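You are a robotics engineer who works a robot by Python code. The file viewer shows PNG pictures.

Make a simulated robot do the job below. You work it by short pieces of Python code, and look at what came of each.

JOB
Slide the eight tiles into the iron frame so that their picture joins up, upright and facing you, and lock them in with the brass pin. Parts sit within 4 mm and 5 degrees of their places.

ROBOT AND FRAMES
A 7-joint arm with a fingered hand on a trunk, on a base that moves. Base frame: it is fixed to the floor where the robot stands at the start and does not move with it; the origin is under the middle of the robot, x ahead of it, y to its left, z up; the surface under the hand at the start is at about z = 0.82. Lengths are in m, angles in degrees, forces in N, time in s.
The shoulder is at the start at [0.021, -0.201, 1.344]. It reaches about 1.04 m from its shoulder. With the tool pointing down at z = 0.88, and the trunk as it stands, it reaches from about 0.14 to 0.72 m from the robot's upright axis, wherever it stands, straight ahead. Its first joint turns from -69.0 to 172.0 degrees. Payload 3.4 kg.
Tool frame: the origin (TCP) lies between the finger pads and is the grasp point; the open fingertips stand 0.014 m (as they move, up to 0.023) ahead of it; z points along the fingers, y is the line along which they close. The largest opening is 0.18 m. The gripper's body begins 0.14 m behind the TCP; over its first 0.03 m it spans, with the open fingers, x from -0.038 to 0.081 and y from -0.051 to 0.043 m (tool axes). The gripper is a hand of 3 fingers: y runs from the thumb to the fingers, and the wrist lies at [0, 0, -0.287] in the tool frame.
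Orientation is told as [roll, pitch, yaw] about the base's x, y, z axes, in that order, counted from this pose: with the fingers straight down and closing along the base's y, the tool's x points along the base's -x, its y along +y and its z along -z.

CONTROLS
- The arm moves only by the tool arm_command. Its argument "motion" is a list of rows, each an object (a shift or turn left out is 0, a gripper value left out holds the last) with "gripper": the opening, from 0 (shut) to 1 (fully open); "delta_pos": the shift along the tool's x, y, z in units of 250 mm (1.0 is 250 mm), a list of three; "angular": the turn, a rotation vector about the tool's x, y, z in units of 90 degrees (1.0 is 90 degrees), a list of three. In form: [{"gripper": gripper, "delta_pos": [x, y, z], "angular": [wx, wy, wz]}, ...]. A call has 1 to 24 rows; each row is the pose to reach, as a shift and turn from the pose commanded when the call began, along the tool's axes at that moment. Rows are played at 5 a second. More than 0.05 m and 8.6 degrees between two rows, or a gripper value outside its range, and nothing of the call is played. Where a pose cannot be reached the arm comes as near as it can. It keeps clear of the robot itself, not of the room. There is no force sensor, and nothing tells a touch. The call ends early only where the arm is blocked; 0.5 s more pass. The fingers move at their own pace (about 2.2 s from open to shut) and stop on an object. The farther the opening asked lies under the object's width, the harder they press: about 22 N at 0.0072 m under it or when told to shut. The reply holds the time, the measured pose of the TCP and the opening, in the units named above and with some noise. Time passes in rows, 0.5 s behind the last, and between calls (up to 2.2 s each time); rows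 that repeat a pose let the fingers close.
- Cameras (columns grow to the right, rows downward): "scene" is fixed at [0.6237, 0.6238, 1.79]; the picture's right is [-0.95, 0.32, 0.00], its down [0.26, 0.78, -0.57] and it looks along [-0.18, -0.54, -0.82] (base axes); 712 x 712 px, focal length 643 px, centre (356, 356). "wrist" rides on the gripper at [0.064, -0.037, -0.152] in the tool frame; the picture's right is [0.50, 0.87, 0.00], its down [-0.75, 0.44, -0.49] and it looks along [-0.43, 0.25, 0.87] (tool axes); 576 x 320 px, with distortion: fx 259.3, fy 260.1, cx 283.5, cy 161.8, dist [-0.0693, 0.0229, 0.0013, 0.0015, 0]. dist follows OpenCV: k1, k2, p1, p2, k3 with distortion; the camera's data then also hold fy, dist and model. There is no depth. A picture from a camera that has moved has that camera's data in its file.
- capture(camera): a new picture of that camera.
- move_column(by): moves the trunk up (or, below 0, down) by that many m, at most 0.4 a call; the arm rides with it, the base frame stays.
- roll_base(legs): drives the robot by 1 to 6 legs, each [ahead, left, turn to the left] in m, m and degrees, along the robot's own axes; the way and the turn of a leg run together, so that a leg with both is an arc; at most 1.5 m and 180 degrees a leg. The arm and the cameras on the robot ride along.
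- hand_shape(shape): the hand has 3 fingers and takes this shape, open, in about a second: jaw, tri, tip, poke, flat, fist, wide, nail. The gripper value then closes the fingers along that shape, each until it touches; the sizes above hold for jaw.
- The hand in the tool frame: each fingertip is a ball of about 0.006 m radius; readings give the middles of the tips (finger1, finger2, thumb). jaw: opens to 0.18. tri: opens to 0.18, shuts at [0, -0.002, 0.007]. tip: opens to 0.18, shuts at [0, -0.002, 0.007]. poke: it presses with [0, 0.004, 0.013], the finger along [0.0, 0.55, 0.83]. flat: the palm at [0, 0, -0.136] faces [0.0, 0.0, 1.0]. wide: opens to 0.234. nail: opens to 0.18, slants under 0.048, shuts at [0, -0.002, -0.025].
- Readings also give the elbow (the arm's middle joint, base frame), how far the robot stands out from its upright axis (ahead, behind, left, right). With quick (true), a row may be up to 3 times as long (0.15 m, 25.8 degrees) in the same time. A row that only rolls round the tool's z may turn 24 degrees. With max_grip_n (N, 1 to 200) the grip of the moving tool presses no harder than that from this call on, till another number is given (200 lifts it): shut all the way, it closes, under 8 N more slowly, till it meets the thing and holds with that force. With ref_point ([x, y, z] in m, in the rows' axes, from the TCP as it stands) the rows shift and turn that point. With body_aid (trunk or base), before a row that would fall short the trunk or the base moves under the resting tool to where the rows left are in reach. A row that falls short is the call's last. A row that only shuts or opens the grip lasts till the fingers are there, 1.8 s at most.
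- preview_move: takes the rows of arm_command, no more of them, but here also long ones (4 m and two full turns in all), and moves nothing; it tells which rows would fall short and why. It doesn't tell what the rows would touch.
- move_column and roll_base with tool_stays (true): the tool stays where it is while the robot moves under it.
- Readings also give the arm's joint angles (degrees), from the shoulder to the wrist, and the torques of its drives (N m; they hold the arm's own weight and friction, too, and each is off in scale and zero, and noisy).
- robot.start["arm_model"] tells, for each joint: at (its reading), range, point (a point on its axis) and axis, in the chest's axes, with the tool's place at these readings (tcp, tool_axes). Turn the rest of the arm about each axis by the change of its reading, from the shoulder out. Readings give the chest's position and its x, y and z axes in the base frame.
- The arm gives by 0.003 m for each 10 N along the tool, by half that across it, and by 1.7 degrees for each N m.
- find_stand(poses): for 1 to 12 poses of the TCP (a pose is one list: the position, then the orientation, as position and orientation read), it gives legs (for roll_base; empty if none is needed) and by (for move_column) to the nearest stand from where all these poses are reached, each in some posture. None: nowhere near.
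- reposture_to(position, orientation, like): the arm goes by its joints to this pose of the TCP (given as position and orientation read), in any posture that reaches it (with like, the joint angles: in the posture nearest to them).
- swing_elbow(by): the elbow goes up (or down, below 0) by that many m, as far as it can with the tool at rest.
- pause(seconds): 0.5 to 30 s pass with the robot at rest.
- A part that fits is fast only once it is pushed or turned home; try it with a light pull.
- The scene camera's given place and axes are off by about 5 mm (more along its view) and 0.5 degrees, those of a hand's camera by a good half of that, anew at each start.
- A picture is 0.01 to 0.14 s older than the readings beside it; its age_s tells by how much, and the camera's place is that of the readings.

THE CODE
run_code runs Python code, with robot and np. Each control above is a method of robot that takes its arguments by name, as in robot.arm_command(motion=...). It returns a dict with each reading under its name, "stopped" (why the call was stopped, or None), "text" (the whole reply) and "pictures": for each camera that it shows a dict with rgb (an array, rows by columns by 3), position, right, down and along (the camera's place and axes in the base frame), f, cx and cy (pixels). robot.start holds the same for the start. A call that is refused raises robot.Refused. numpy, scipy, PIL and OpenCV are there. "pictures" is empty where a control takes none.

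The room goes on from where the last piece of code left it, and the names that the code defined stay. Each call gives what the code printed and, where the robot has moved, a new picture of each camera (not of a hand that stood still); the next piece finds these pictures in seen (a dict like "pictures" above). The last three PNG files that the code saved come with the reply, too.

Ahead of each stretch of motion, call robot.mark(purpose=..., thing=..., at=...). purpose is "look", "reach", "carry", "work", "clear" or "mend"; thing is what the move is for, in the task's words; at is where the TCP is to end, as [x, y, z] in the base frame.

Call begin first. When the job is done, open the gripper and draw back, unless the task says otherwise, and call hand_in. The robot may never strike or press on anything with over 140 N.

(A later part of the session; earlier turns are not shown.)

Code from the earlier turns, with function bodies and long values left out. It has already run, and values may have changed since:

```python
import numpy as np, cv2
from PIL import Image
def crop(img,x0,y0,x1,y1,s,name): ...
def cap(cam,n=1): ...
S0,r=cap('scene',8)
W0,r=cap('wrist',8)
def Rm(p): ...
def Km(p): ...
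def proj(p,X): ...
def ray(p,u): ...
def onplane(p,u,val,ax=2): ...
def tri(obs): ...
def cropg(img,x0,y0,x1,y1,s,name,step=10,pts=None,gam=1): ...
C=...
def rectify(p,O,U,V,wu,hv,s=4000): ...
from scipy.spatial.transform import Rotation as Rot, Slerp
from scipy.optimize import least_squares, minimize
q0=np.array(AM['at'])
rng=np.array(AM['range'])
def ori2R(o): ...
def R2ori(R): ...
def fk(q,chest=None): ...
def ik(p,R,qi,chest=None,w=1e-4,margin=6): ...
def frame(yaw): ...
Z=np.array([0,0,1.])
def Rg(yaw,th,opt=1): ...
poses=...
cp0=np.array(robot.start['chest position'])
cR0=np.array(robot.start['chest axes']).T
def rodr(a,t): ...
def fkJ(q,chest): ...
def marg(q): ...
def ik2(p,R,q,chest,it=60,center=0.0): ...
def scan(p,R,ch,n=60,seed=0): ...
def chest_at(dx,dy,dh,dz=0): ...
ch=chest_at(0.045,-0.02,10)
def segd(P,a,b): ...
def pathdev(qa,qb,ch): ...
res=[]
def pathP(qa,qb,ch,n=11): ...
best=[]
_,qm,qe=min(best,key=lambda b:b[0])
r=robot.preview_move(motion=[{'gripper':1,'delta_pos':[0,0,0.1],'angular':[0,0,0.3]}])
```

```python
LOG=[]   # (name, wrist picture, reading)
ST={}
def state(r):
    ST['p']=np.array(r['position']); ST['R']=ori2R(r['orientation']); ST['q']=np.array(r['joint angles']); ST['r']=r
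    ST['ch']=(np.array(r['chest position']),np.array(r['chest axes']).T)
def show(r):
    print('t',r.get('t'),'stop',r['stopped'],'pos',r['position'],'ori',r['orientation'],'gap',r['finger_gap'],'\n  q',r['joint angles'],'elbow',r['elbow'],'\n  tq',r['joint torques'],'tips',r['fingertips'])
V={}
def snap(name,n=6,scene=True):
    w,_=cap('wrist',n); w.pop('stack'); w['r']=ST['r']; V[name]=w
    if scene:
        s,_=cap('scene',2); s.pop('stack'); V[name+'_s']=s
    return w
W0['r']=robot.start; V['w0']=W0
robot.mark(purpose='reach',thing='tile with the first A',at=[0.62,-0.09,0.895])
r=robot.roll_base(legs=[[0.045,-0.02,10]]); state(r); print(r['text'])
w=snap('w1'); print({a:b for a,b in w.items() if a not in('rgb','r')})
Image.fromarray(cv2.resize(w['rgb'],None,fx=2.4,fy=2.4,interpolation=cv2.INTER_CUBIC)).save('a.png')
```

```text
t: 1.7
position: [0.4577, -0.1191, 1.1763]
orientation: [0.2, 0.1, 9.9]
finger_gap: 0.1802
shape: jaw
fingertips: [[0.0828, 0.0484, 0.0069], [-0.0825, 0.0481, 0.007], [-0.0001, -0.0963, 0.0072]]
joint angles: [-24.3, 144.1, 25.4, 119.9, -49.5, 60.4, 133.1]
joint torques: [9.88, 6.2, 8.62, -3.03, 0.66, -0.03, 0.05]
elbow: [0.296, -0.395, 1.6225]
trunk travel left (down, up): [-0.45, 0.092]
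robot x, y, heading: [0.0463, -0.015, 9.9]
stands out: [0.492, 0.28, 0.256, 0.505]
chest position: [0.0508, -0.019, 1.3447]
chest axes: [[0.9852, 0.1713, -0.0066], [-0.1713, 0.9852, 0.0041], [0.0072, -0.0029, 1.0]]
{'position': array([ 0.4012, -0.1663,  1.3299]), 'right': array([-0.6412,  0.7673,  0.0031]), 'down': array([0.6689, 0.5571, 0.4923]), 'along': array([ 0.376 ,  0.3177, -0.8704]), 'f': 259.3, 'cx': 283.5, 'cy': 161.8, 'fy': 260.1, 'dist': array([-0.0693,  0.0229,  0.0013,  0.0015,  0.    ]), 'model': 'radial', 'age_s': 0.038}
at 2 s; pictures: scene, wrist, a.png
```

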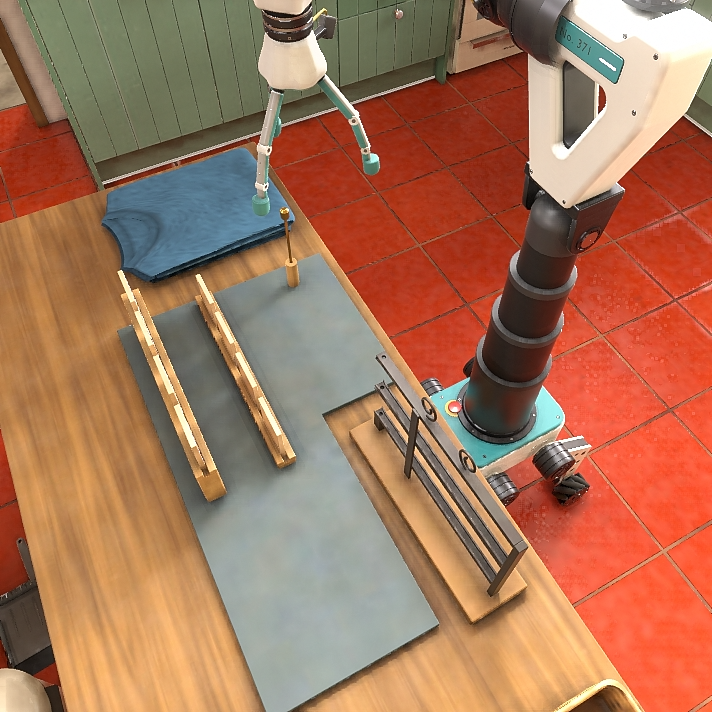

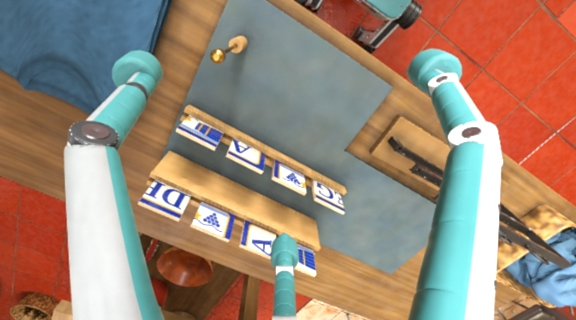

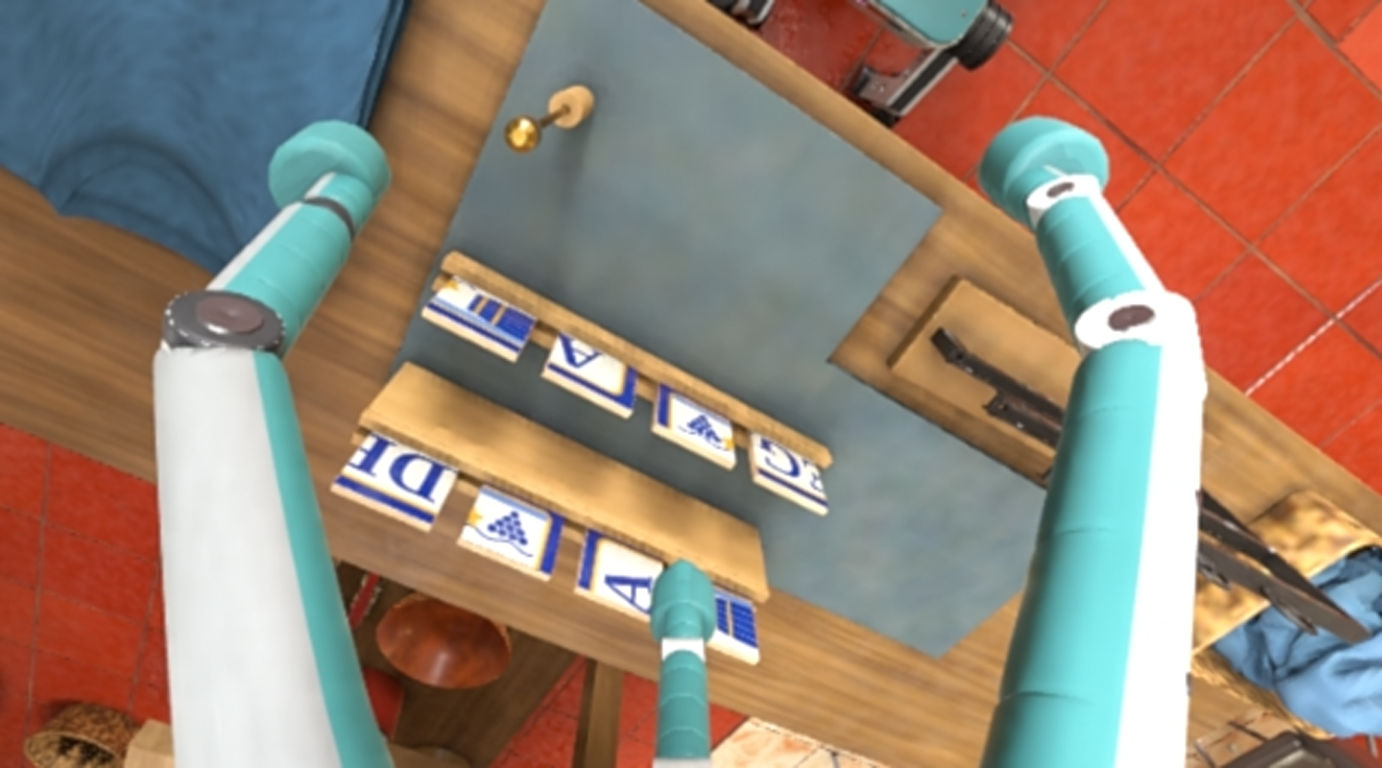

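```python
ch=ST['ch']; qa=ST['q']
pe=np.array([0.625,-0.22,1.12])
qe,e,pts=ik2(pe,Rg(9,45),[60,66,-50,95,120,-85,24],ch)
def cost(qm):
    A=pathP(qa,qm,ch,7);B=pathP(qm,qe,ch,7)
    L=np.linalg.norm(np.diff(np.r_[A,B],axis=0),axis=1).sum()
    d=max(segd(A,A[0],A[-1]).max(),segd(B,B[0],B[-1]).max())
    return L+20*max(0,d-.135)+20*max(0,1.11-np.r_[A,B][:,2].min())+0.0005*(np.linalg.norm(qm-qa)+np.linalg.norm(qm-qe))
bd=[(a+8,b-8) for a,b in rng]
s=minimize(cost,np.array([14,79,-11,134,59,-14,71.]),method='SLSQP',bounds=bd,options=dict(maxiter=150,eps=1e-2,ftol=1e-7))
s2=minimize(cost,s.x,method='Powell',bounds=bd,options=dict(maxfev=4000,xtol=.2,ftol=1e-4))
qm=s2.x if s2.fun<s.fun else s.x
print(qe.round(),qm.round(),s.fun,s2.fun,pathdev(qa,qm,ch),pathdev(qm,qe,ch))
for a_,b_ in ((qa,qm),(qm,qe)):
    for t in np.linspace(0,1,6):
        a,b,pts,J=fkJ(a_+(b_-a_)*t,ch); print(round(t,1),a.round(2),b[:,2].round(2),'elbow',pts[3].round(2),'wrist',pts[5].round(2))
```

```text
[ 61.  69. -49.  94. 122. -86.  25.] [ 14.  79. -11. 136.  59. -13.  71.] 1.013802599441589 1.0140792087136 (np.float64(0.13758720442107414), np.float64(0.0)) (np.float64(0.09747943243429995), np.float64(0.010000009621043304))
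0.0 [ 0.45 -0.11  1.18] [ 0. -0. -1.] elbow [ 0.29 -0.39  1.62] wrist [ 0.45 -0.11  1.47]
0.2 [ 0.46 -0.03  1.25] [-0.    0.54 -0.84] elbow [ 0.25 -0.47  1.59] wrist [ 0.46 -0.19  1.49]
0.4 [ 0.51 -0.01  1.36] [ 0.18  0.86 -0.47] elbow [ 0.22 -0.53  1.52] wrist [ 0.46 -0.26  1.5 ]
0.6 [ 0.58 -0.06  1.43] [ 0.41  0.9  -0.12] elbow [ 0.2  -0.57  1.44] wrist [ 0.46 -0.32  1.47]
0.8 [ 0.64 -0.11  1.42] [0.59 0.81 0.02] elbow [ 0.2  -0.58  1.36] wrist [ 0.47 -0.34  1.42]
1.0 [ 0.65 -0.1   1.35] [ 0.61  0.79 -0.04] elbow [ 0.22 -0.57  1.27] wrist [ 0.48 -0.33  1.36]
0.0 [ 0.65 -0.1   1.35] [ 0.61  0.79 -0.04] elbow [ 0.22 -0.57  1.27] wrist [ 0.48 -0.33  1.36]
0.2 [ 0.71 -0.15  1.27] [ 0.67  0.69 -0.27] elbow [ 0.23 -0.56  1.27] wrist [ 0.52 -0.35  1.35]
0.4 [ 0.73 -0.19  1.19] [ 0.59  0.64 -0.5 ] elbow [ 0.25 -0.56  1.26] wrist [ 0.56 -0.37  1.33]
0.6 [ 0.71 -0.21  1.14] [ 0.4   0.63 -0.66] elbow [ 0.27 -0.55  1.27] wrist [ 0.6  -0.39  1.33]
0.8 [ 0.67 -0.22  1.11] [ 0.16  0.66 -0.73] elbow [ 0.29 -0.54  1.27] wrist [ 0.63 -0.41  1.32]
1.0 [ 0.62 -0.22  1.12] [-0.11  0.7  -0.71] elbow [ 0.31 -0.53  1.29] wrist [ 0.66 -0.42  1.32]
at 2 s; pictures: none, as the robot has not moved
```

```python
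rs=np.random.RandomState(0); out=[]
for i in range(14):
    x0=np.array([rs.uniform(-50,110),0,0,rs.uniform(95,135),rs.uniform(20,90),rs.uniform(-20,20),rs.uniform(50,110)])
    x0[2]=20-(x0[0]+24)*0.9+rs.uniform(-10,10); x0[1]=rs.uniform(70,130)
    s=minimize(cost,x0,method='SLSQP',bounds=bd,options=dict(maxiter=60,eps=1e-2,ftol=1e-6))
    s=minimize(lambda y:cost(y*50),s.x/50,method='SLSQP',bounds=np.array(bd)/50,options=dict(maxiter=60,eps=1e-3,ftol=1e-6))
    out.append((s.fun,s.x*50))
out.sort(key=lambda o:o[0])
for f,x in out[:6]: print(round(f,3),x.round(),fkJ(x,ch)[0].round(2),np.round(pathdev(qa,x,ch),3),np.round(pathdev(x,qe,ch),3))
```

```text
0.917 [ 68.  98. -79. 136.  62.   8.  88.] [ 0.63 -0.16  1.3 ] [0.112 0.   ] [0.114 0.01 ]
0.933 [ 82.  98. -92. 136.  60.  -2.  81.] [ 0.64 -0.18  1.27] [0.137 0.   ] [0.109 0.01 ]
0.937 [ 69.  96. -76. 136.  57.  -8.  63.] [ 0.65 -0.17  1.28] [0.134 0.   ] [0.109 0.01 ]
0.946 [ 44.  94. -50. 135.  69.  -2.  72.] [ 0.65 -0.14  1.3 ] [0.135 0.   ] [0.098 0.008]
0.958 [ 46.  85. -56. 136.  66.  13.  91.] [ 0.61 -0.06  1.34] [0.095 0.   ] [0.115 0.01 ]
0.963 [ 34.  87. -39. 134.  65.  -0.  75.] [ 0.65 -0.1   1.32] [0.121 0.   ] [0.106 0.01 ]
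at 2 s; pictures: none, as the robot has not moved
```

```python
qm=out[0][1]; pm,Rmid,_,_=fkJ(qm,ch)
off=ST['p']-fkJ(ST['q'],ch)[0]; print(off)
robot.mark(purpose='reach',thing='tile with the first A',at=[0.62,-0.09,0.895])
r=robot.reposture_to(position=list(pm+off),orientation=list(R2ori(Rmid)),like=list(qm)); state(r); show(r)
d=pathdev(ST['q'],qe,ST['ch']); print(d)
if r['stopped'] is None and d[0]<0.17 and d[1]<0.04:
    r=robot.reposture_to(position=list(pe),orientation=list(R2ori(Rg(9,45))),like=list(qe)); state(r); show(r)
w=snap('w2')
Image.fromarray(cv2.resize(w['rgb'],None,fx=2.4,fy=2.4,interpolation=cv2.INTER_CUBIC)).save('a.png')
```

```text
[ 0.00371992 -0.00581225 -0.00288848]
t 6.5 stop None pos [0.6345, -0.1678, 1.3001] ori [82.6, 66.7, -45.0] gap 0.1802 
  q [65.9, 97.5, -77.1, 136.3, 65.2, 7.3, 85.0] elbow [0.1508, -0.595, 1.3627] 
  tq [4.79, 7.79, 12.64, 0.43, -0.92, 1.04, 0.08] tips [[0.0828, 0.0484, 0.0069], [-0.0825, 0.0481, 0.007], [-0.0001, -0.0963, 0.0072]]
(np.float64(0.10787403421349162), np.float64(0.00947839978679621))
t 10.0 stop None pos [0.626, -0.2205, 1.1201] ori [0.0, 45.2, -81.2] gap 0.1802 
  q [60.8, 69.7, -48.5, 96.4, 122.0, -84.6, 26.5] elbow [0.3064, -0.5317, 1.2848] 
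  tq [11.76, 8.86, 14.15, 0.77, -0.25, 0.29, 0.03] tips [[0.0828, 0.0484, 0.0069], [-0.0825, 0.0481, 0.007], [-0.0001, -0.0963, 0.0072]]
at 10 s; pictures: scene, wrist, a.png
```

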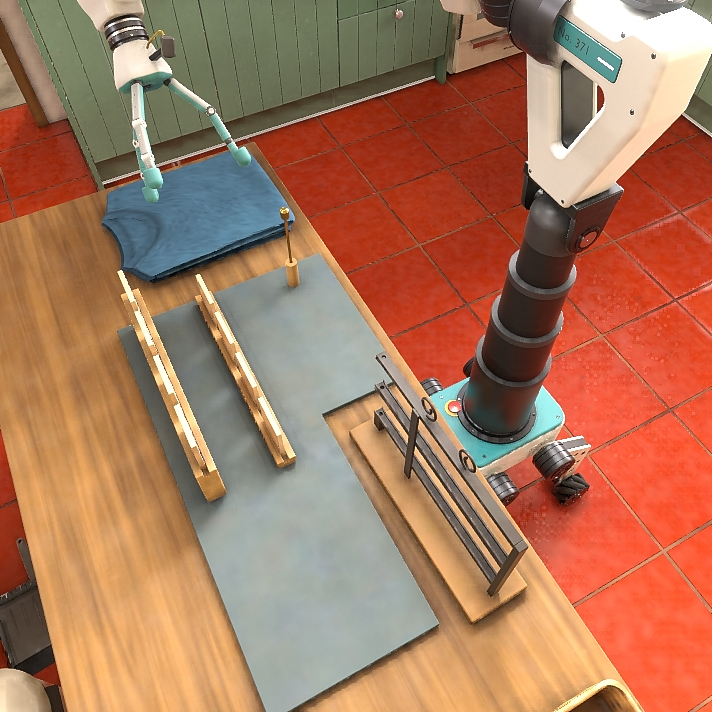

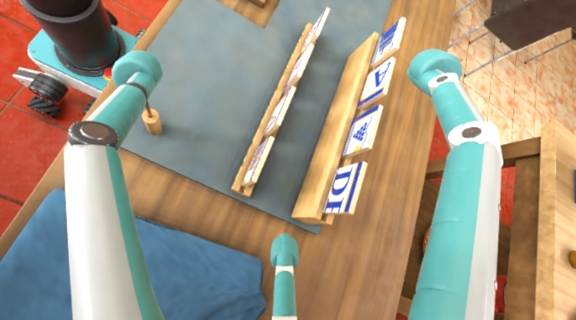

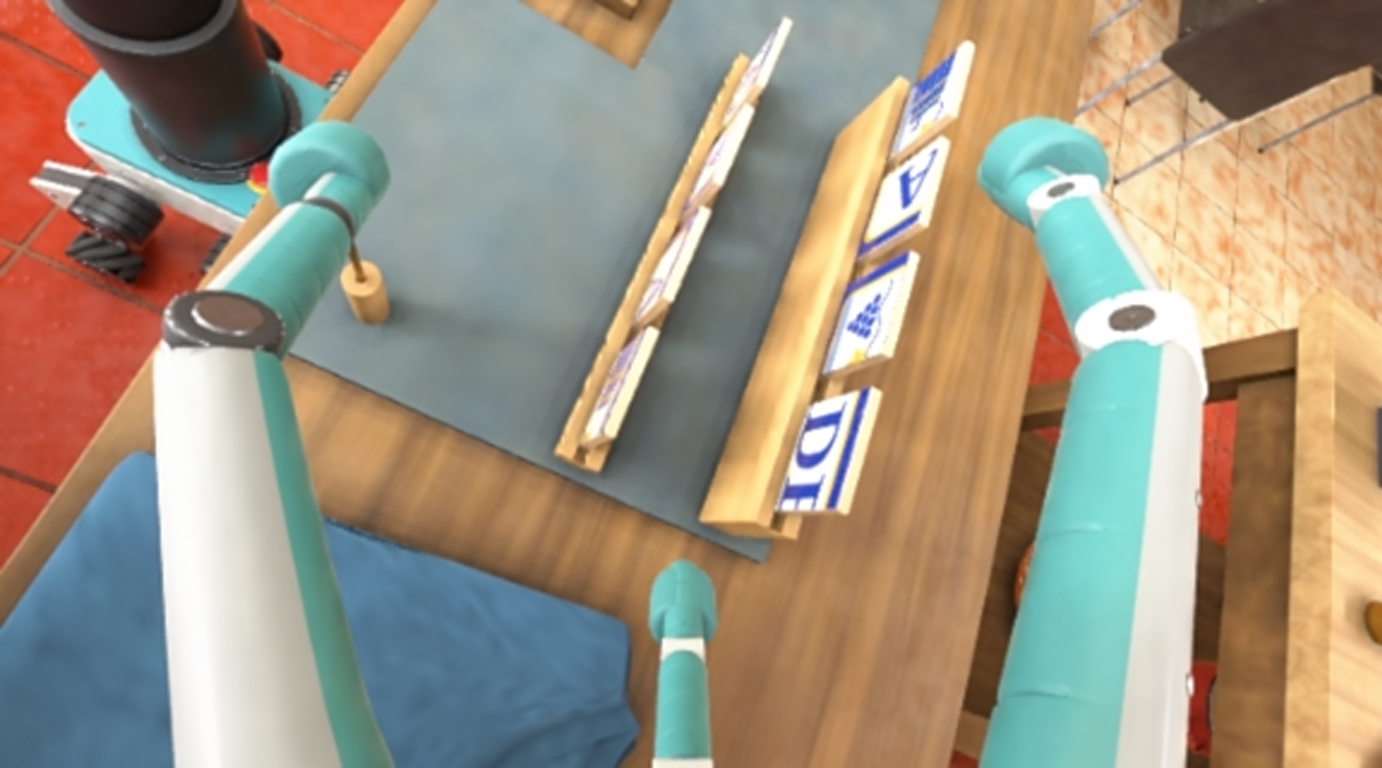

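```python
for k in ('w0','w1','w2'):
    w=V[k]; R=ori2R(w['r']['orientation']); p=np.array(w['r']['position'])
    print(k,(R.T@(w['position']-p)).round(4),(Rm(w)@R).round(4).tolist())
cropg(V['w2']['rgb'],220,0,415,130,7,'a.png')
cropg(V['w2']['rgb'],220,120,385,245,8,'b.png')
cropg(V['w1']['rgb'],130,95,360,285,6,'c.png')
```

```text
w0 [ 0.063  -0.0367 -0.1534] [[0.4994, 0.8664, -0.0025], [-0.7548, 0.4337, -0.492], [-0.4252, 0.2476, 0.8705]]
w1 [ 0.064  -0.0362 -0.1536] [[0.4997, 0.8661, 0.0008], [-0.7539, 0.4355, -0.4921], [-0.4265, 0.2453, 0.8705]]
w2 [ 0.0651 -0.0376 -0.1513] [[0.5005, 0.8658, -0.0008], [-0.7536, 0.4351, -0.4927], [-0.4262, 0.2471, 0.8702]]
at 10 s; pictures: a.png, b.png, c.png
```

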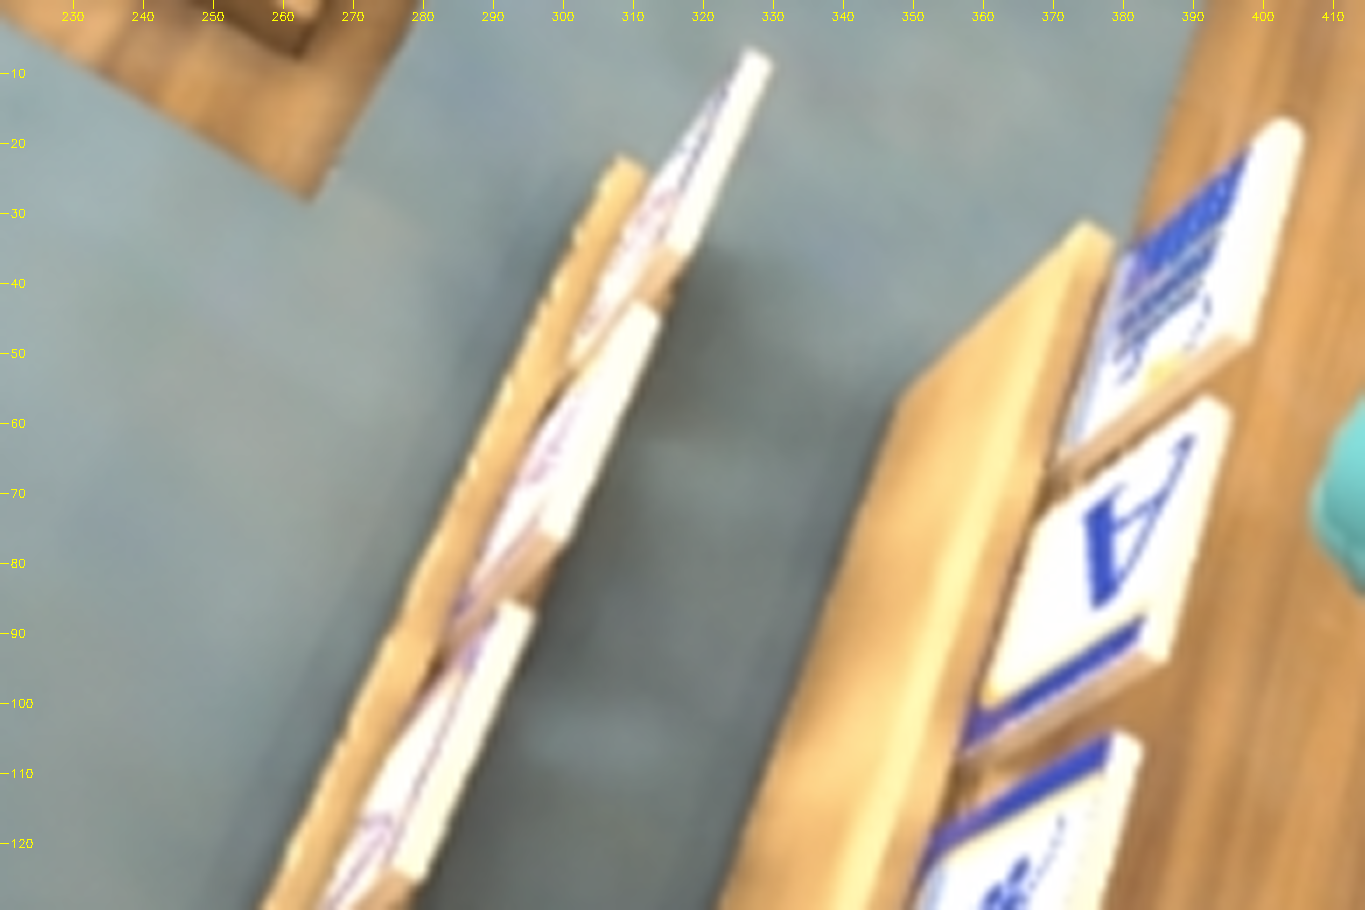

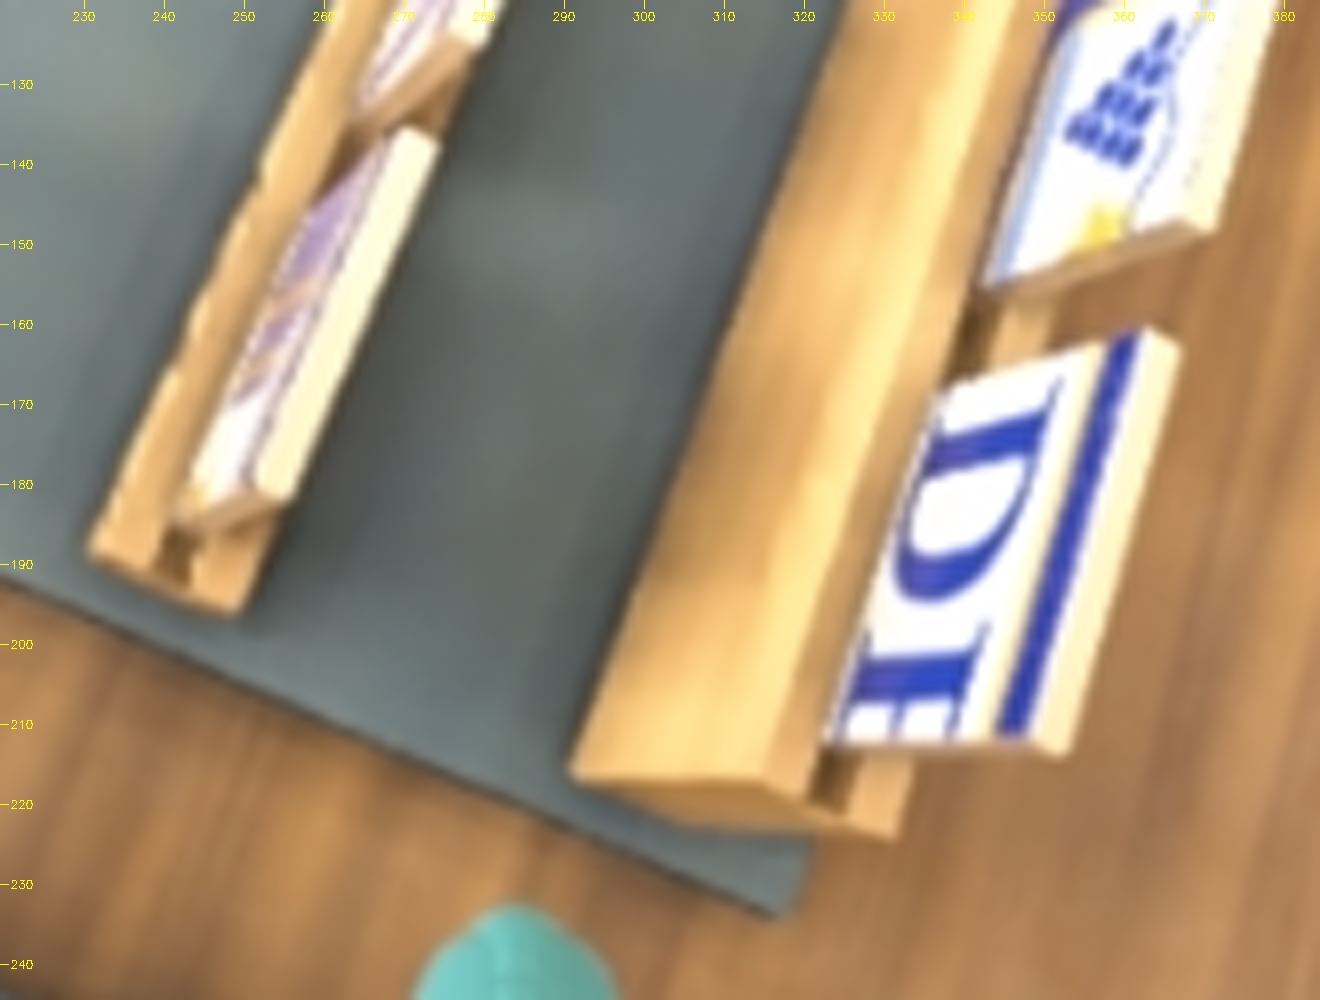

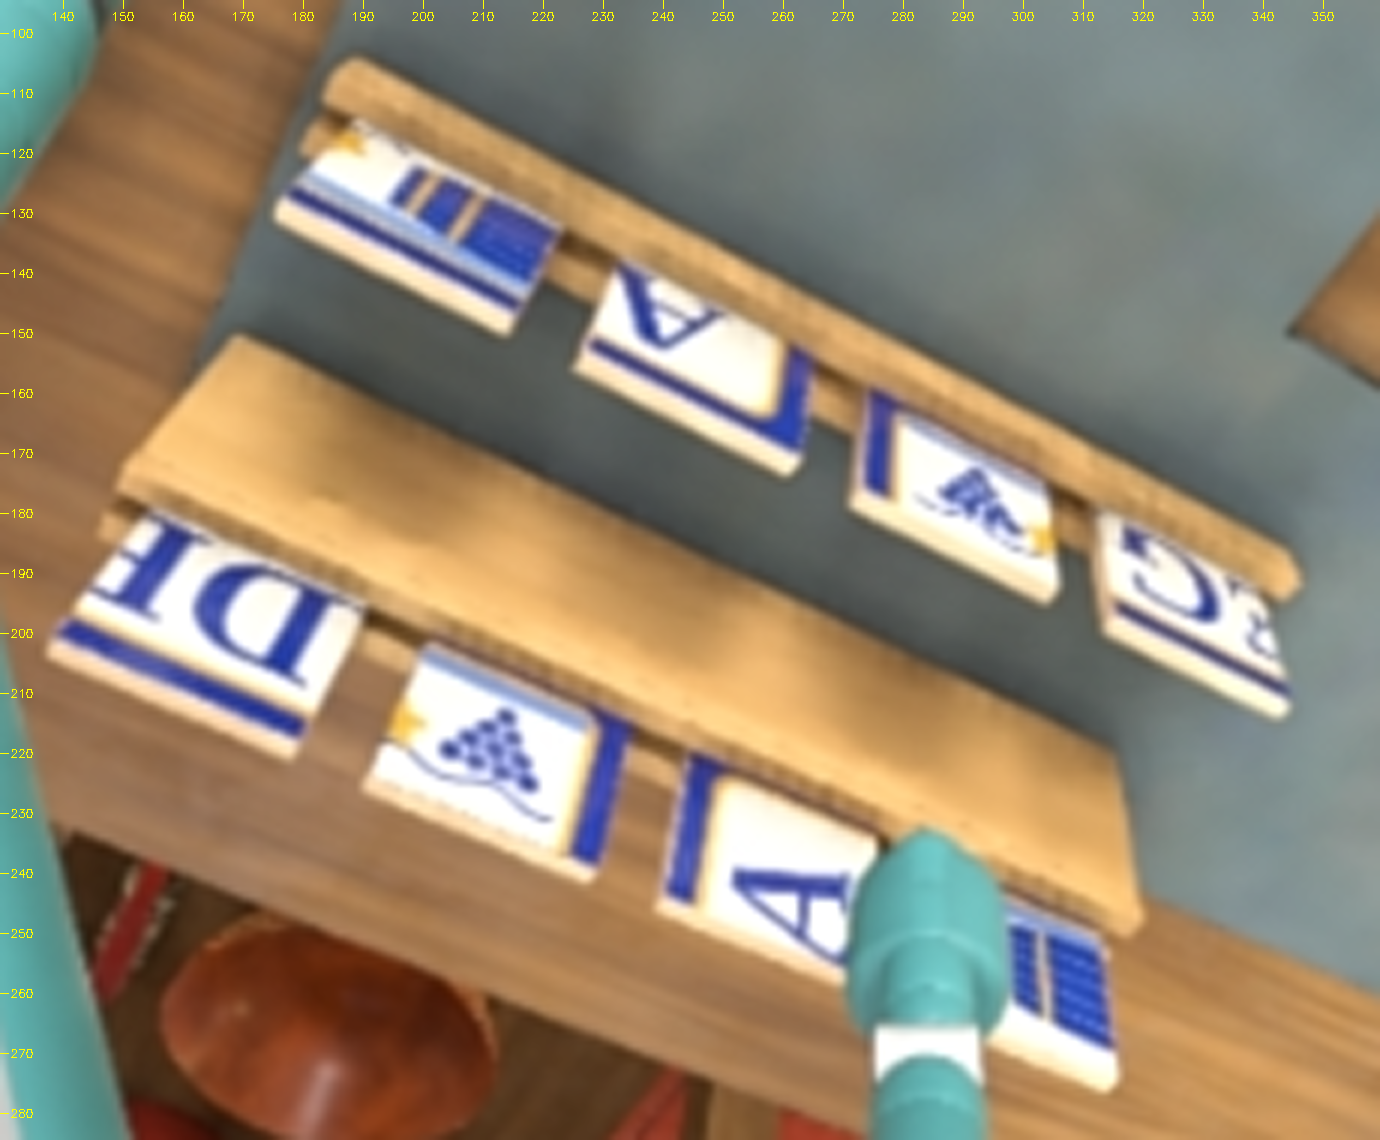

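```python
MT=np.array([0.064,-0.03696,-0.152]); sa=0.4922; ca=np.sqrt(1-sa*sa); c30=np.cos(np.pi/6)
MR=np.array([[.5,c30,0],[-c30*ca,.5*ca,-sa],[-c30*sa,.5*sa,ca]])  # rows: cam axes in tool
def orth(M): U,_,Vt=np.linalg.svd(M); return U@Vt
def toolpose(w):
    R=orth(Rm(w)).T@MR; return w['position']-R@MT,R
for k in ('w0','w1','w2'):
    p,R=toolpose(V[k]); print(k,p.round(4),R2ori(R).round(2),V[k]['r']['position'],V[k]['r']['orientation'])
def corr(w,dx):
    o={k:v for k,v in w.items()}; Rc=orth(Rm(w))
    o['position']=w['position']+Rc.T@dx[:3]; Rn=Rot.from_rotvec(dx[3:6]).as_matrix().T@Rc
    o['right'],o['down'],o['along']=Rn; return o
V['s0']=S0
OBS={'w0':{k:v[0] for k,v in C.items()},'s0':{k:v[1] for k,v in C.items()}}
OBS['w0'].update({'F2b':(284,211.5),'F3a':(294,214.5),'mat':(358.7,173.7),'rb_fba':(199,197),'rb_fbb':(342,239),'knob':(231,136),'hole0':(409,167),'hole1':(429,191),'basec':(385.5,173.5)})
OBS['s0'].update({'mat':(322.5,414),'rb_fbb':(226.5,492),'matfar':(116.5,330),'knob':(284.5,212.5),'hole0':(380.5,413),'hole1':(381.7,386.8),'basec':(349,430.5),'B3a':(152.5,356),'rb_ftb':(216,468.7),'rb_bta':(120.3,294.3)})
OBS['w1']={'F1a':(175.2,130.5),'F1b':(214.3,150.5),'F2a':(224.8,156),'F2b':(261,174),'F3a':(271,179),'F3b':(304,195.5),'F4a':(313.8,200),'F4b':(343.5,214.3),'B1a':(137.2,203.3),'B1b':(178.2,221),'B2a':(189.7,225.7),'B2b':(227.8,241.8),'B3a':(238.8,246),'B4b':(315,276.3),'rb_fba':(169,150.3),'rb_fbb':(315.5,219.5),'rb_fta':(150.3,172.3),'mat':(343.7,150),'knob':(217.2,55.6)}
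OBS['w2']={'F1a':(256,182.3),'F1b':(274.7,137.8),'F2a':(280,125.7),'F2b':(296,87.3),'F3a':(300,77.3),'F3b':(314,44.3),'F4a':(318,36.7),'F4b':(330,8.7),'B1a':(352.7,214.3),'B1b':(367.3,163),'B2a':(371.3,148.8),'B2b':(383,105.7),'B3a':(386,94),'B3b':(395.7,58),'B4a':(398,48.7),'B4b':(406,18.3),'rb_fba':(290.5,216.3),'rb_fbb':(348.5,56),'rb_fta':(315,217),'rb_ftb':(374.7,31),'rb_bta':(331.5,224.3),'mat':(263.8,28.8),'matfar':(317.5,234)}
def BA():
    names=sorted({n for o in OBS.values() for n in o if sum(n in q for q in OBS.values())>1})
    X0=np.array([tri([(V[v],o[n]) for v,o in OBS.items() if n in o])[0] for n in names])
    def f(x):
        X=x[12:].reshape(-1,3); r=[x[:3]/.003*.4,x[3:6]/np.radians(.3)*.4,x[6:9]/.005*.4,x[9:12]/np.radians(.5)*.4]
        for v,o in OBS.items():
            c=corr(V[v],x[:6] if 'dist' in V[v] else x[6:12]); idx=[i for i,n in enumerate(names) if n in o]
            r.append((proj(c,X[idx])-np.array([o[names[i]] for i in idx])).ravel())
        return np.concatenate(r)
    s=least_squares(f,np.r_[np.zeros(12),X0.ravel()],x_scale=1e-3,loss='soft_l1',f_scale=.6)
    cov=np.linalg.inv(s.jac.T@s.jac)*.4**2; sd=np.sqrt(np.diag(cov))
    print('rms',np.sqrt(np.mean(s.fun[12:]**2)),'wrist',(s.x[:3]*1e3).round(1),np.degrees(s.x[3:6]).round(2),'sd',(sd[:3]*1e3).round(1),np.degrees(sd[3:6]).round(2),'scene',(s.x[6:9]*1e3).round(1),np.degrees(s.x[9:12]).round(2))
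    return s.x[:6],s.x[6:12],dict(zip(names,s.x[12:].reshape(-1,3))),dict(zip(names,sd[12:].reshape(-1,3)))
DW,DS,X,SD=BA()
n9,u9=frame(9)
for k in X: print(k,X[k].round(4),(SD[k]*1e3).round(1),round(X[k]@n9,4),round(X[k]@u9,4))
```

```text
w0 [ 0.3885 -0.1713  1.1773] [ 0.12  0.08 -0.04] [0.3877, -0.1718, 1.1759] [0.0, 0.0, 0.0]
w1 [ 0.4576 -0.1185  1.1779] [0.15 0.08 9.89] [0.4577, -0.1191, 1.1763] [0.2, 0.1, 9.9]
w2 [ 0.6253 -0.2193  1.1204] [ 8.000e-02  4.520e+01 -8.116e+01] [0.626, -0.2205, 1.1201] [0.0, 45.2, -81.2]
rms 0.22061205502478423 wrist [ 0.4  1.6 -2.9] [ 0.1  -0.15  0.  ] sd [1.2 0.9 2.9] [0.08 0.12 0.16] scene [-0.2  6.8  2.8] [-0.35 -0.13  0.15]
B1a [ 0.7741 -0.1828  0.9874] [1.5 1.7 2.6] 0.736 -0.3017
B1b [ 0.7621 -0.1087  0.9883] [1.3 1.7 2.6] 0.7357 -0.2266
B2a [ 0.7583 -0.0867  0.9888] [1.3 1.7 2.6] 0.7354 -0.2043
B2b [ 0.7466 -0.0125  0.9891] [1.2 1.8 2.6] 0.7354 -0.1292
B3a [0.7429 0.0096 0.9894] [1.2 1.8 2.6] 0.7353 -0.1068
B3b [0.7314 0.0834 0.9897] [1.1 1.9 2.6] 0.7354 -0.032
B4a [0.7277 0.1053 0.9896] [1.1 2.  2.6] 0.7352 -0.0099
B4b [0.7158 0.1797 0.9897] [1.1 2.1 2.6] 0.7351 0.0655
F1a [ 0.6552 -0.2014  0.9156] [1.3 1.4 2.8] 0.6157 -0.3014
F1b [ 0.6432 -0.1273  0.9157] [1.1 1.5 2.7] 0.6154 -0.2263
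F2a [ 0.6401 -0.1056  0.9163] [1.1 1.5 2.7] 0.6157 -0.2044
F2b [ 0.628  -0.0321  0.9175] [1.1 1.7 2.9] 0.6152 -0.1299
F3a [ 0.6246 -0.0105  0.9173] [1.1 1.7 2.9] 0.6152 -0.1081
F3b [0.6125 0.0646 0.9174] [1.  1.7 2.7] 0.6151 -0.032
F4a [0.6095 0.0863 0.9171] [1.  1.7 2.7] 0.6155 -0.0101
F4b [0.5975 0.1605 0.9174] [1.  1.8 2.7] 0.6153 0.065
basec [0.4784 0.1464 0.837 ] [1.2 1.8 3.1] 0.4954 0.0697
hole0 [0.4275 0.1518 0.8759] [1.1 1.7 3. ] 0.446 0.083
hole1 [0.4281 0.1535 0.9591] [1.  1.7 2.8] 0.4469 0.0846
knob [ 0.4798 -0.2002  1.0145] [1.1 1.2 2.9] 0.4425 -0.2728
mat [0.5114 0.098  0.8294] [0.9 1.6 2.9] 0.5204 0.0168
matfar [ 0.8212 -0.1966  0.8277] [1.8 1.8 3.2] 0.7803 -0.3226
rb_bta [ 0.787  -0.1919  0.9229] [1.6 1.7 2.9] 0.7473 -0.3127
rb_fba [ 0.7551 -0.197   0.8322] [2.  1.6 3.6] 0.715 -0.3127
rb_fbb [0.6947 0.1857 0.8333] [1.1 2.  2.8] 0.7152 0.0748
rb_fta [ 0.757  -0.1971  0.9233] [1.9 1.6 3.4] 0.7168 -0.3131
rb_ftb [0.695  0.1878 0.9241] [1.1 2.1 2.7] 0.7159 0.0768
at 10 s; pictures: none, as the robot has not moved
```

```python
CMD={'p':pe.copy(),'R':Rg(9,45),'g':1.0}
def plan(wps,acc=0.35,wmax=38):
    # wps: list of dict(p,R,g,v,r): v = speed on the way to it (m/s), r = blend radius at it
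    P=[CMD['p']]+[np.array(w['p'],float) for w in wps]; Rs=[CMD['R']]; G=[CMD['g']]
    for w in wps: Rs.append(w.get('R',Rs[-1])); G.append(w.get('g',G[-1]))
    N=len(wps); L=[np.linalg.norm(P[i+1]-P[i]) for i in range(N)]
    sl=Slerp(np.arange(N+1),Rot.from_matrix(Rs)); s=np.linspace(0,N,N*200+1)
    pos=np.array([np.interp(s,np.arange(N+1),[p[k] for p in P]) for k in range(3)]).T
    for i in range(1,N):
        r=wps[i-1].get('r',0)
        if r<=0: continue
        a=min(r/L[i-1],.5); b=min(r/L[i],.5); A=P[i]+(P[i-1]-P[i])*a; B=P[i]+(P[i+1]-P[i])*b
        m=(s>=i-a)&(s<=i+b); t=np.where(s[m]<i,(s[m]-(i-a))/a*.5,.5+(s[m]-i)/b*.5)[:,None]
        pos[m]=(1-t)**2*A+2*t*(1-t)*P[i]+t*t*B
    rot=sl(s); da=np.degrees((rot[1:]*rot[:-1].inv()).magnitude()); dl=np.linalg.norm(np.diff(pos,axis=0),axis=1)
    ds=np.maximum(np.maximum(dl,da*0.22/wmax),1e-9)
    vm=np.array([wps[min(int(x),N-1)].get('v',.2) for x in s[:-1]]); vm=np.minimum(vm,.22); v=np.r_[vm,0]; v[0]=0
    for i in range(1,len(v)): v[i]=min(v[i],np.sqrt(v[i-1]**2+2*acc*ds[i-1]))
    for i in range(len(v)-2,-1,-1): v[i]=min(v[i],np.sqrt(v[i+1]**2+2*acc*ds[i]))
    t=np.r_[0,np.cumsum(2*ds/np.maximum(v[1:]+v[:-1],1e-6))]; n=max(1,int(np.ceil(t[-1]/.2)))
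    ss=np.interp(np.arange(1,n+1)/n*t[-1],t,s); ss[-1]=N
    return [(np.array([np.interp(x,s,pos[:,k]) for k in range(3)]),sl(x).as_matrix(),float(np.interp(x,np.arange(N+1),G))) for x in ss]
def torows(tr):
    return [{'gripper':float(np.clip(g,0,1)),'delta_pos':(CMD['R'].T@(p-CMD['p'])/.25).tolist(),'angular':(Rot.from_matrix(CMD['R'].T@R).as_rotvec()/(np.pi/2)).tolist()} for p,R,g in tr]
def play(tr,quiet=False,**kw):
    while tr:
        part,tr=tr[:24],tr[24:]
        r=robot.arm_command(motion=torows(part),**kw); state(r)
        CMD['p'],CMD['R'],CMD['g']=part[-1]
        pc,Rc=toolpose(r['pictures']['wrist']) if 'wrist' in r['pictures'] else (ST['p'],ST['R'])
        ST['pc'],ST['Rc']=pc,Rc
        if not quiet: show(r)
        print('  rows',len(part),'cam-cmd mm',((pc-CMD['p'])*1e3).round(1),'deg',np.degrees(Rot.from_matrix(Rc@CMD['R'].T).as_rotvec()).round(2))
        if r['stopped'] or np.linalg.norm(pc-CMD['p'])>0.006:
            print('!!',r['text']); raise RuntimeError('stopped or off')
    return r
def go(wps,**kw):
    tr=plan(wps); t=robot.preview_move(motion=torows(tr[:24]))['text']
    if not t.startswith('every row is in reach'): print(t); raise RuntimeError('preview')
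    return play(tr,**kw)
def W(n,u,z,yaw=9):
    a,b=frame(yaw); return a*n+b*u+Z*z
def big(w,name='a.png',s=2.4): Image.fromarray(cv2.resize(w['rgb'],None,fx=s,fy=s,interpolation=cv2.INTER_CUBIC)).save(name)
R45=Rg(9,45)
robot.mark(purpose='reach',thing='tile with the first A',at=W(0.615,-0.19,0.892).tolist())
r=go([dict(p=W(0.600,-0.265,1.04),g=0.25,v=.07,r=.04),dict(p=W(0.6147,-0.228,0.955),g=0.2,v=.1)])
w=snap('w3'); big(w)
cropg(V['w3_s']['rgb'],100,170,290,400,5,'b.png')
```

```text
t 12.9 stop None pos [0.6428, -0.13, 0.9543] ori [-0.1, 45.2, -81.3] gap 0.0359 
  q [50.3, 57.3, -55.1, 92.4, 110.4, -70.0, 22.3] elbow [0.3395, -0.4841, 1.2125] 
  tq [12.71, 9.91, 13.39, 2.08, -0.25, 0.53, 0.17] tips [[0.0206, 0.0126, 0.0073], [-0.0212, 0.012, 0.0075], [0.0001, -0.0252, 0.0067]]
  rows 13 cam-cmd mm [ 0.  -1.  -0.7] deg [ 0.19  0.1  -0.23]
at 13 s; pictures: scene, wrist, a.png, b.png
```

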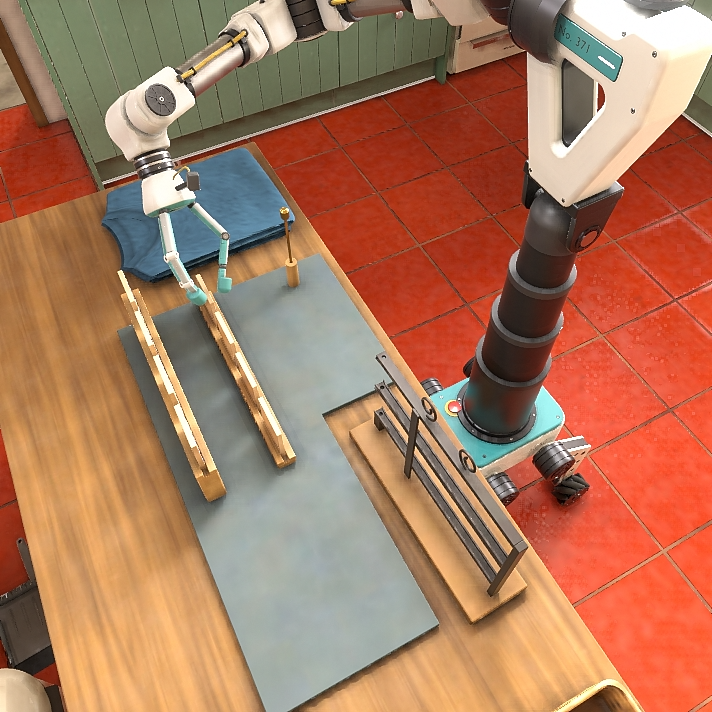

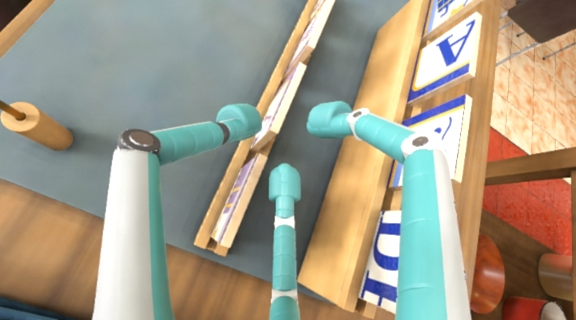

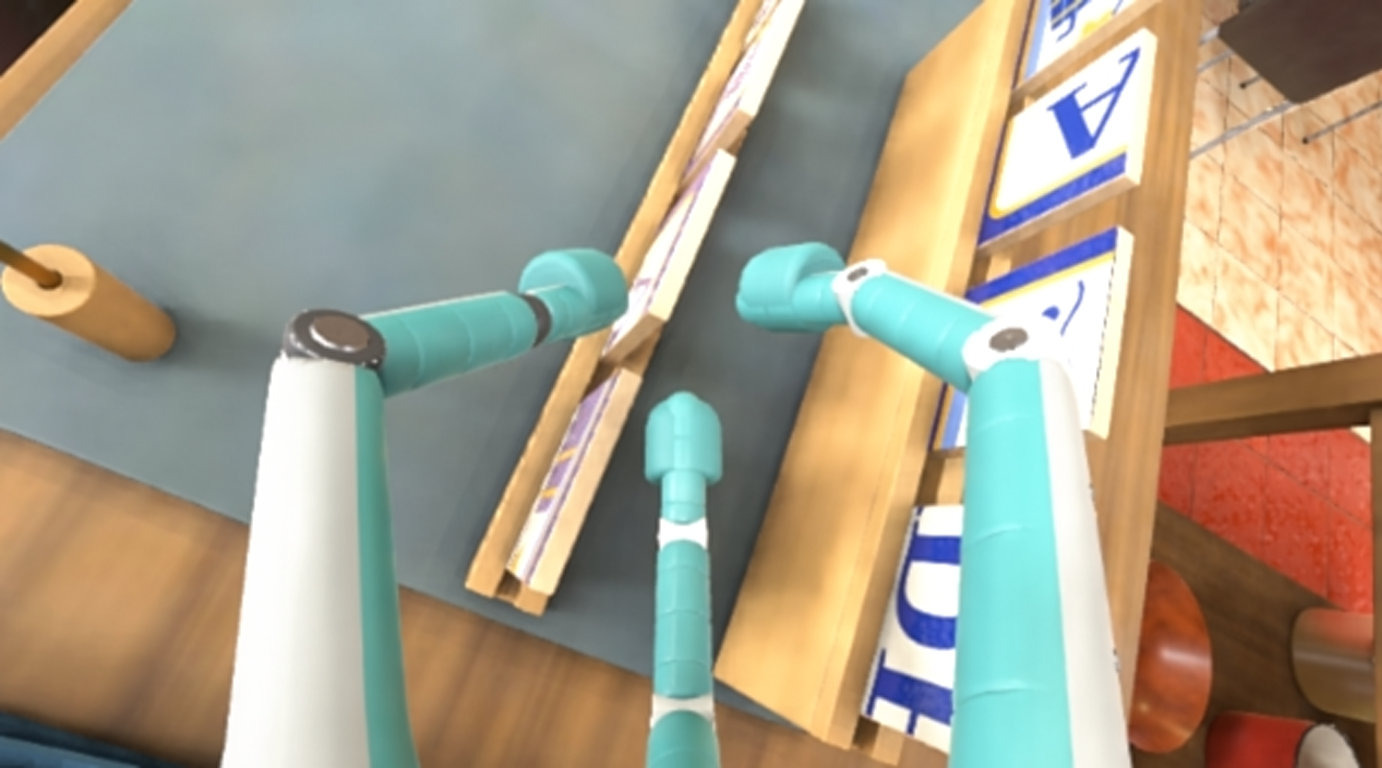

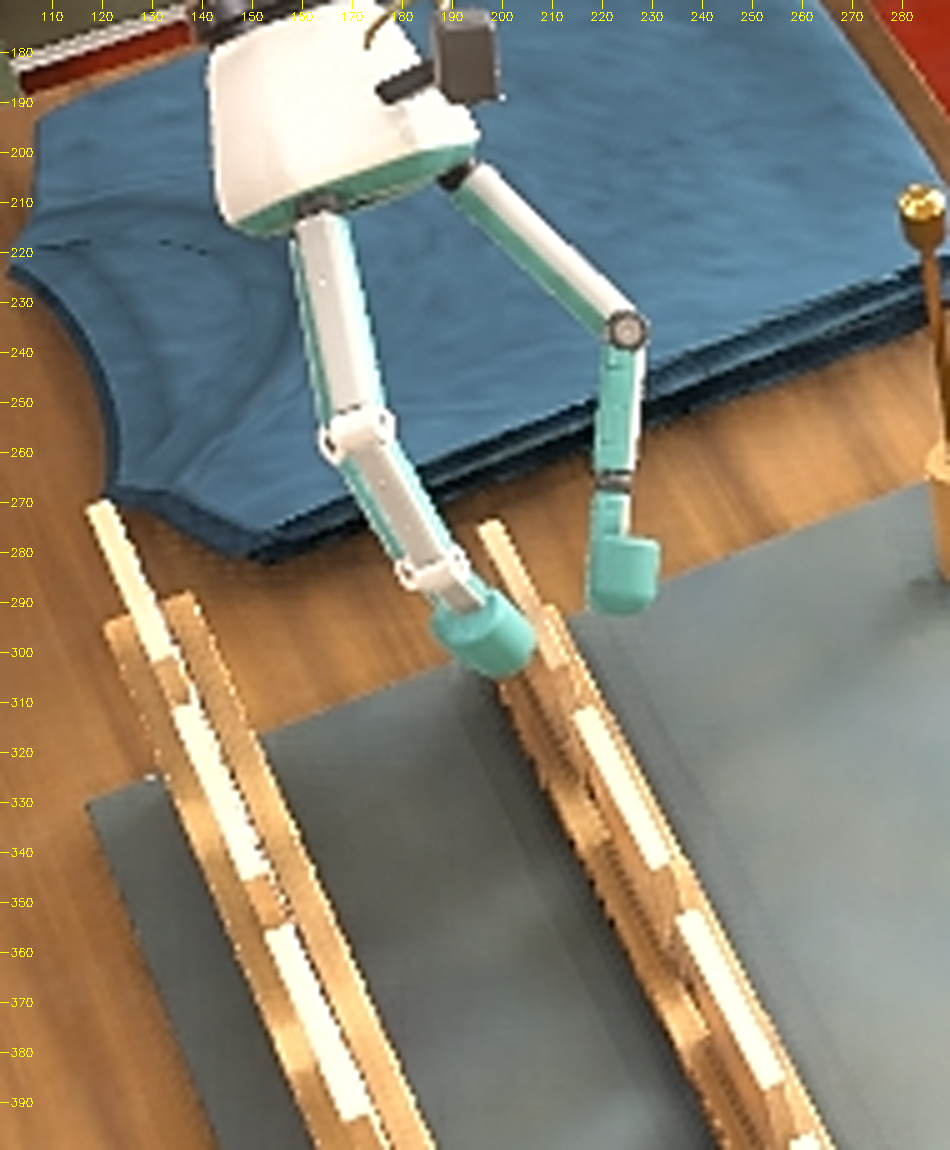

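```python
w=V['w3']; c=corr(w,DW); p,R=toolpose(w); tips=np.array(ST['r']['fingertips'])
cropg(w['rgb'],205,50,365,215,8,'a.png',pts=proj(c,p+tips@R.T))
cropg(w['rgb'],185,140,290,265,9,'b.png',pts=proj(c,[X['F1a'],X['F1b']]))
cropg(w['rgb'],290,0,500,130,6,'c.png',pts=proj(c,[X[k] for k in ('F2b','F3a','B3a','B3b','B2b')]))
```

```text
at 13 s; pictures: a.png, b.png, c.png
```

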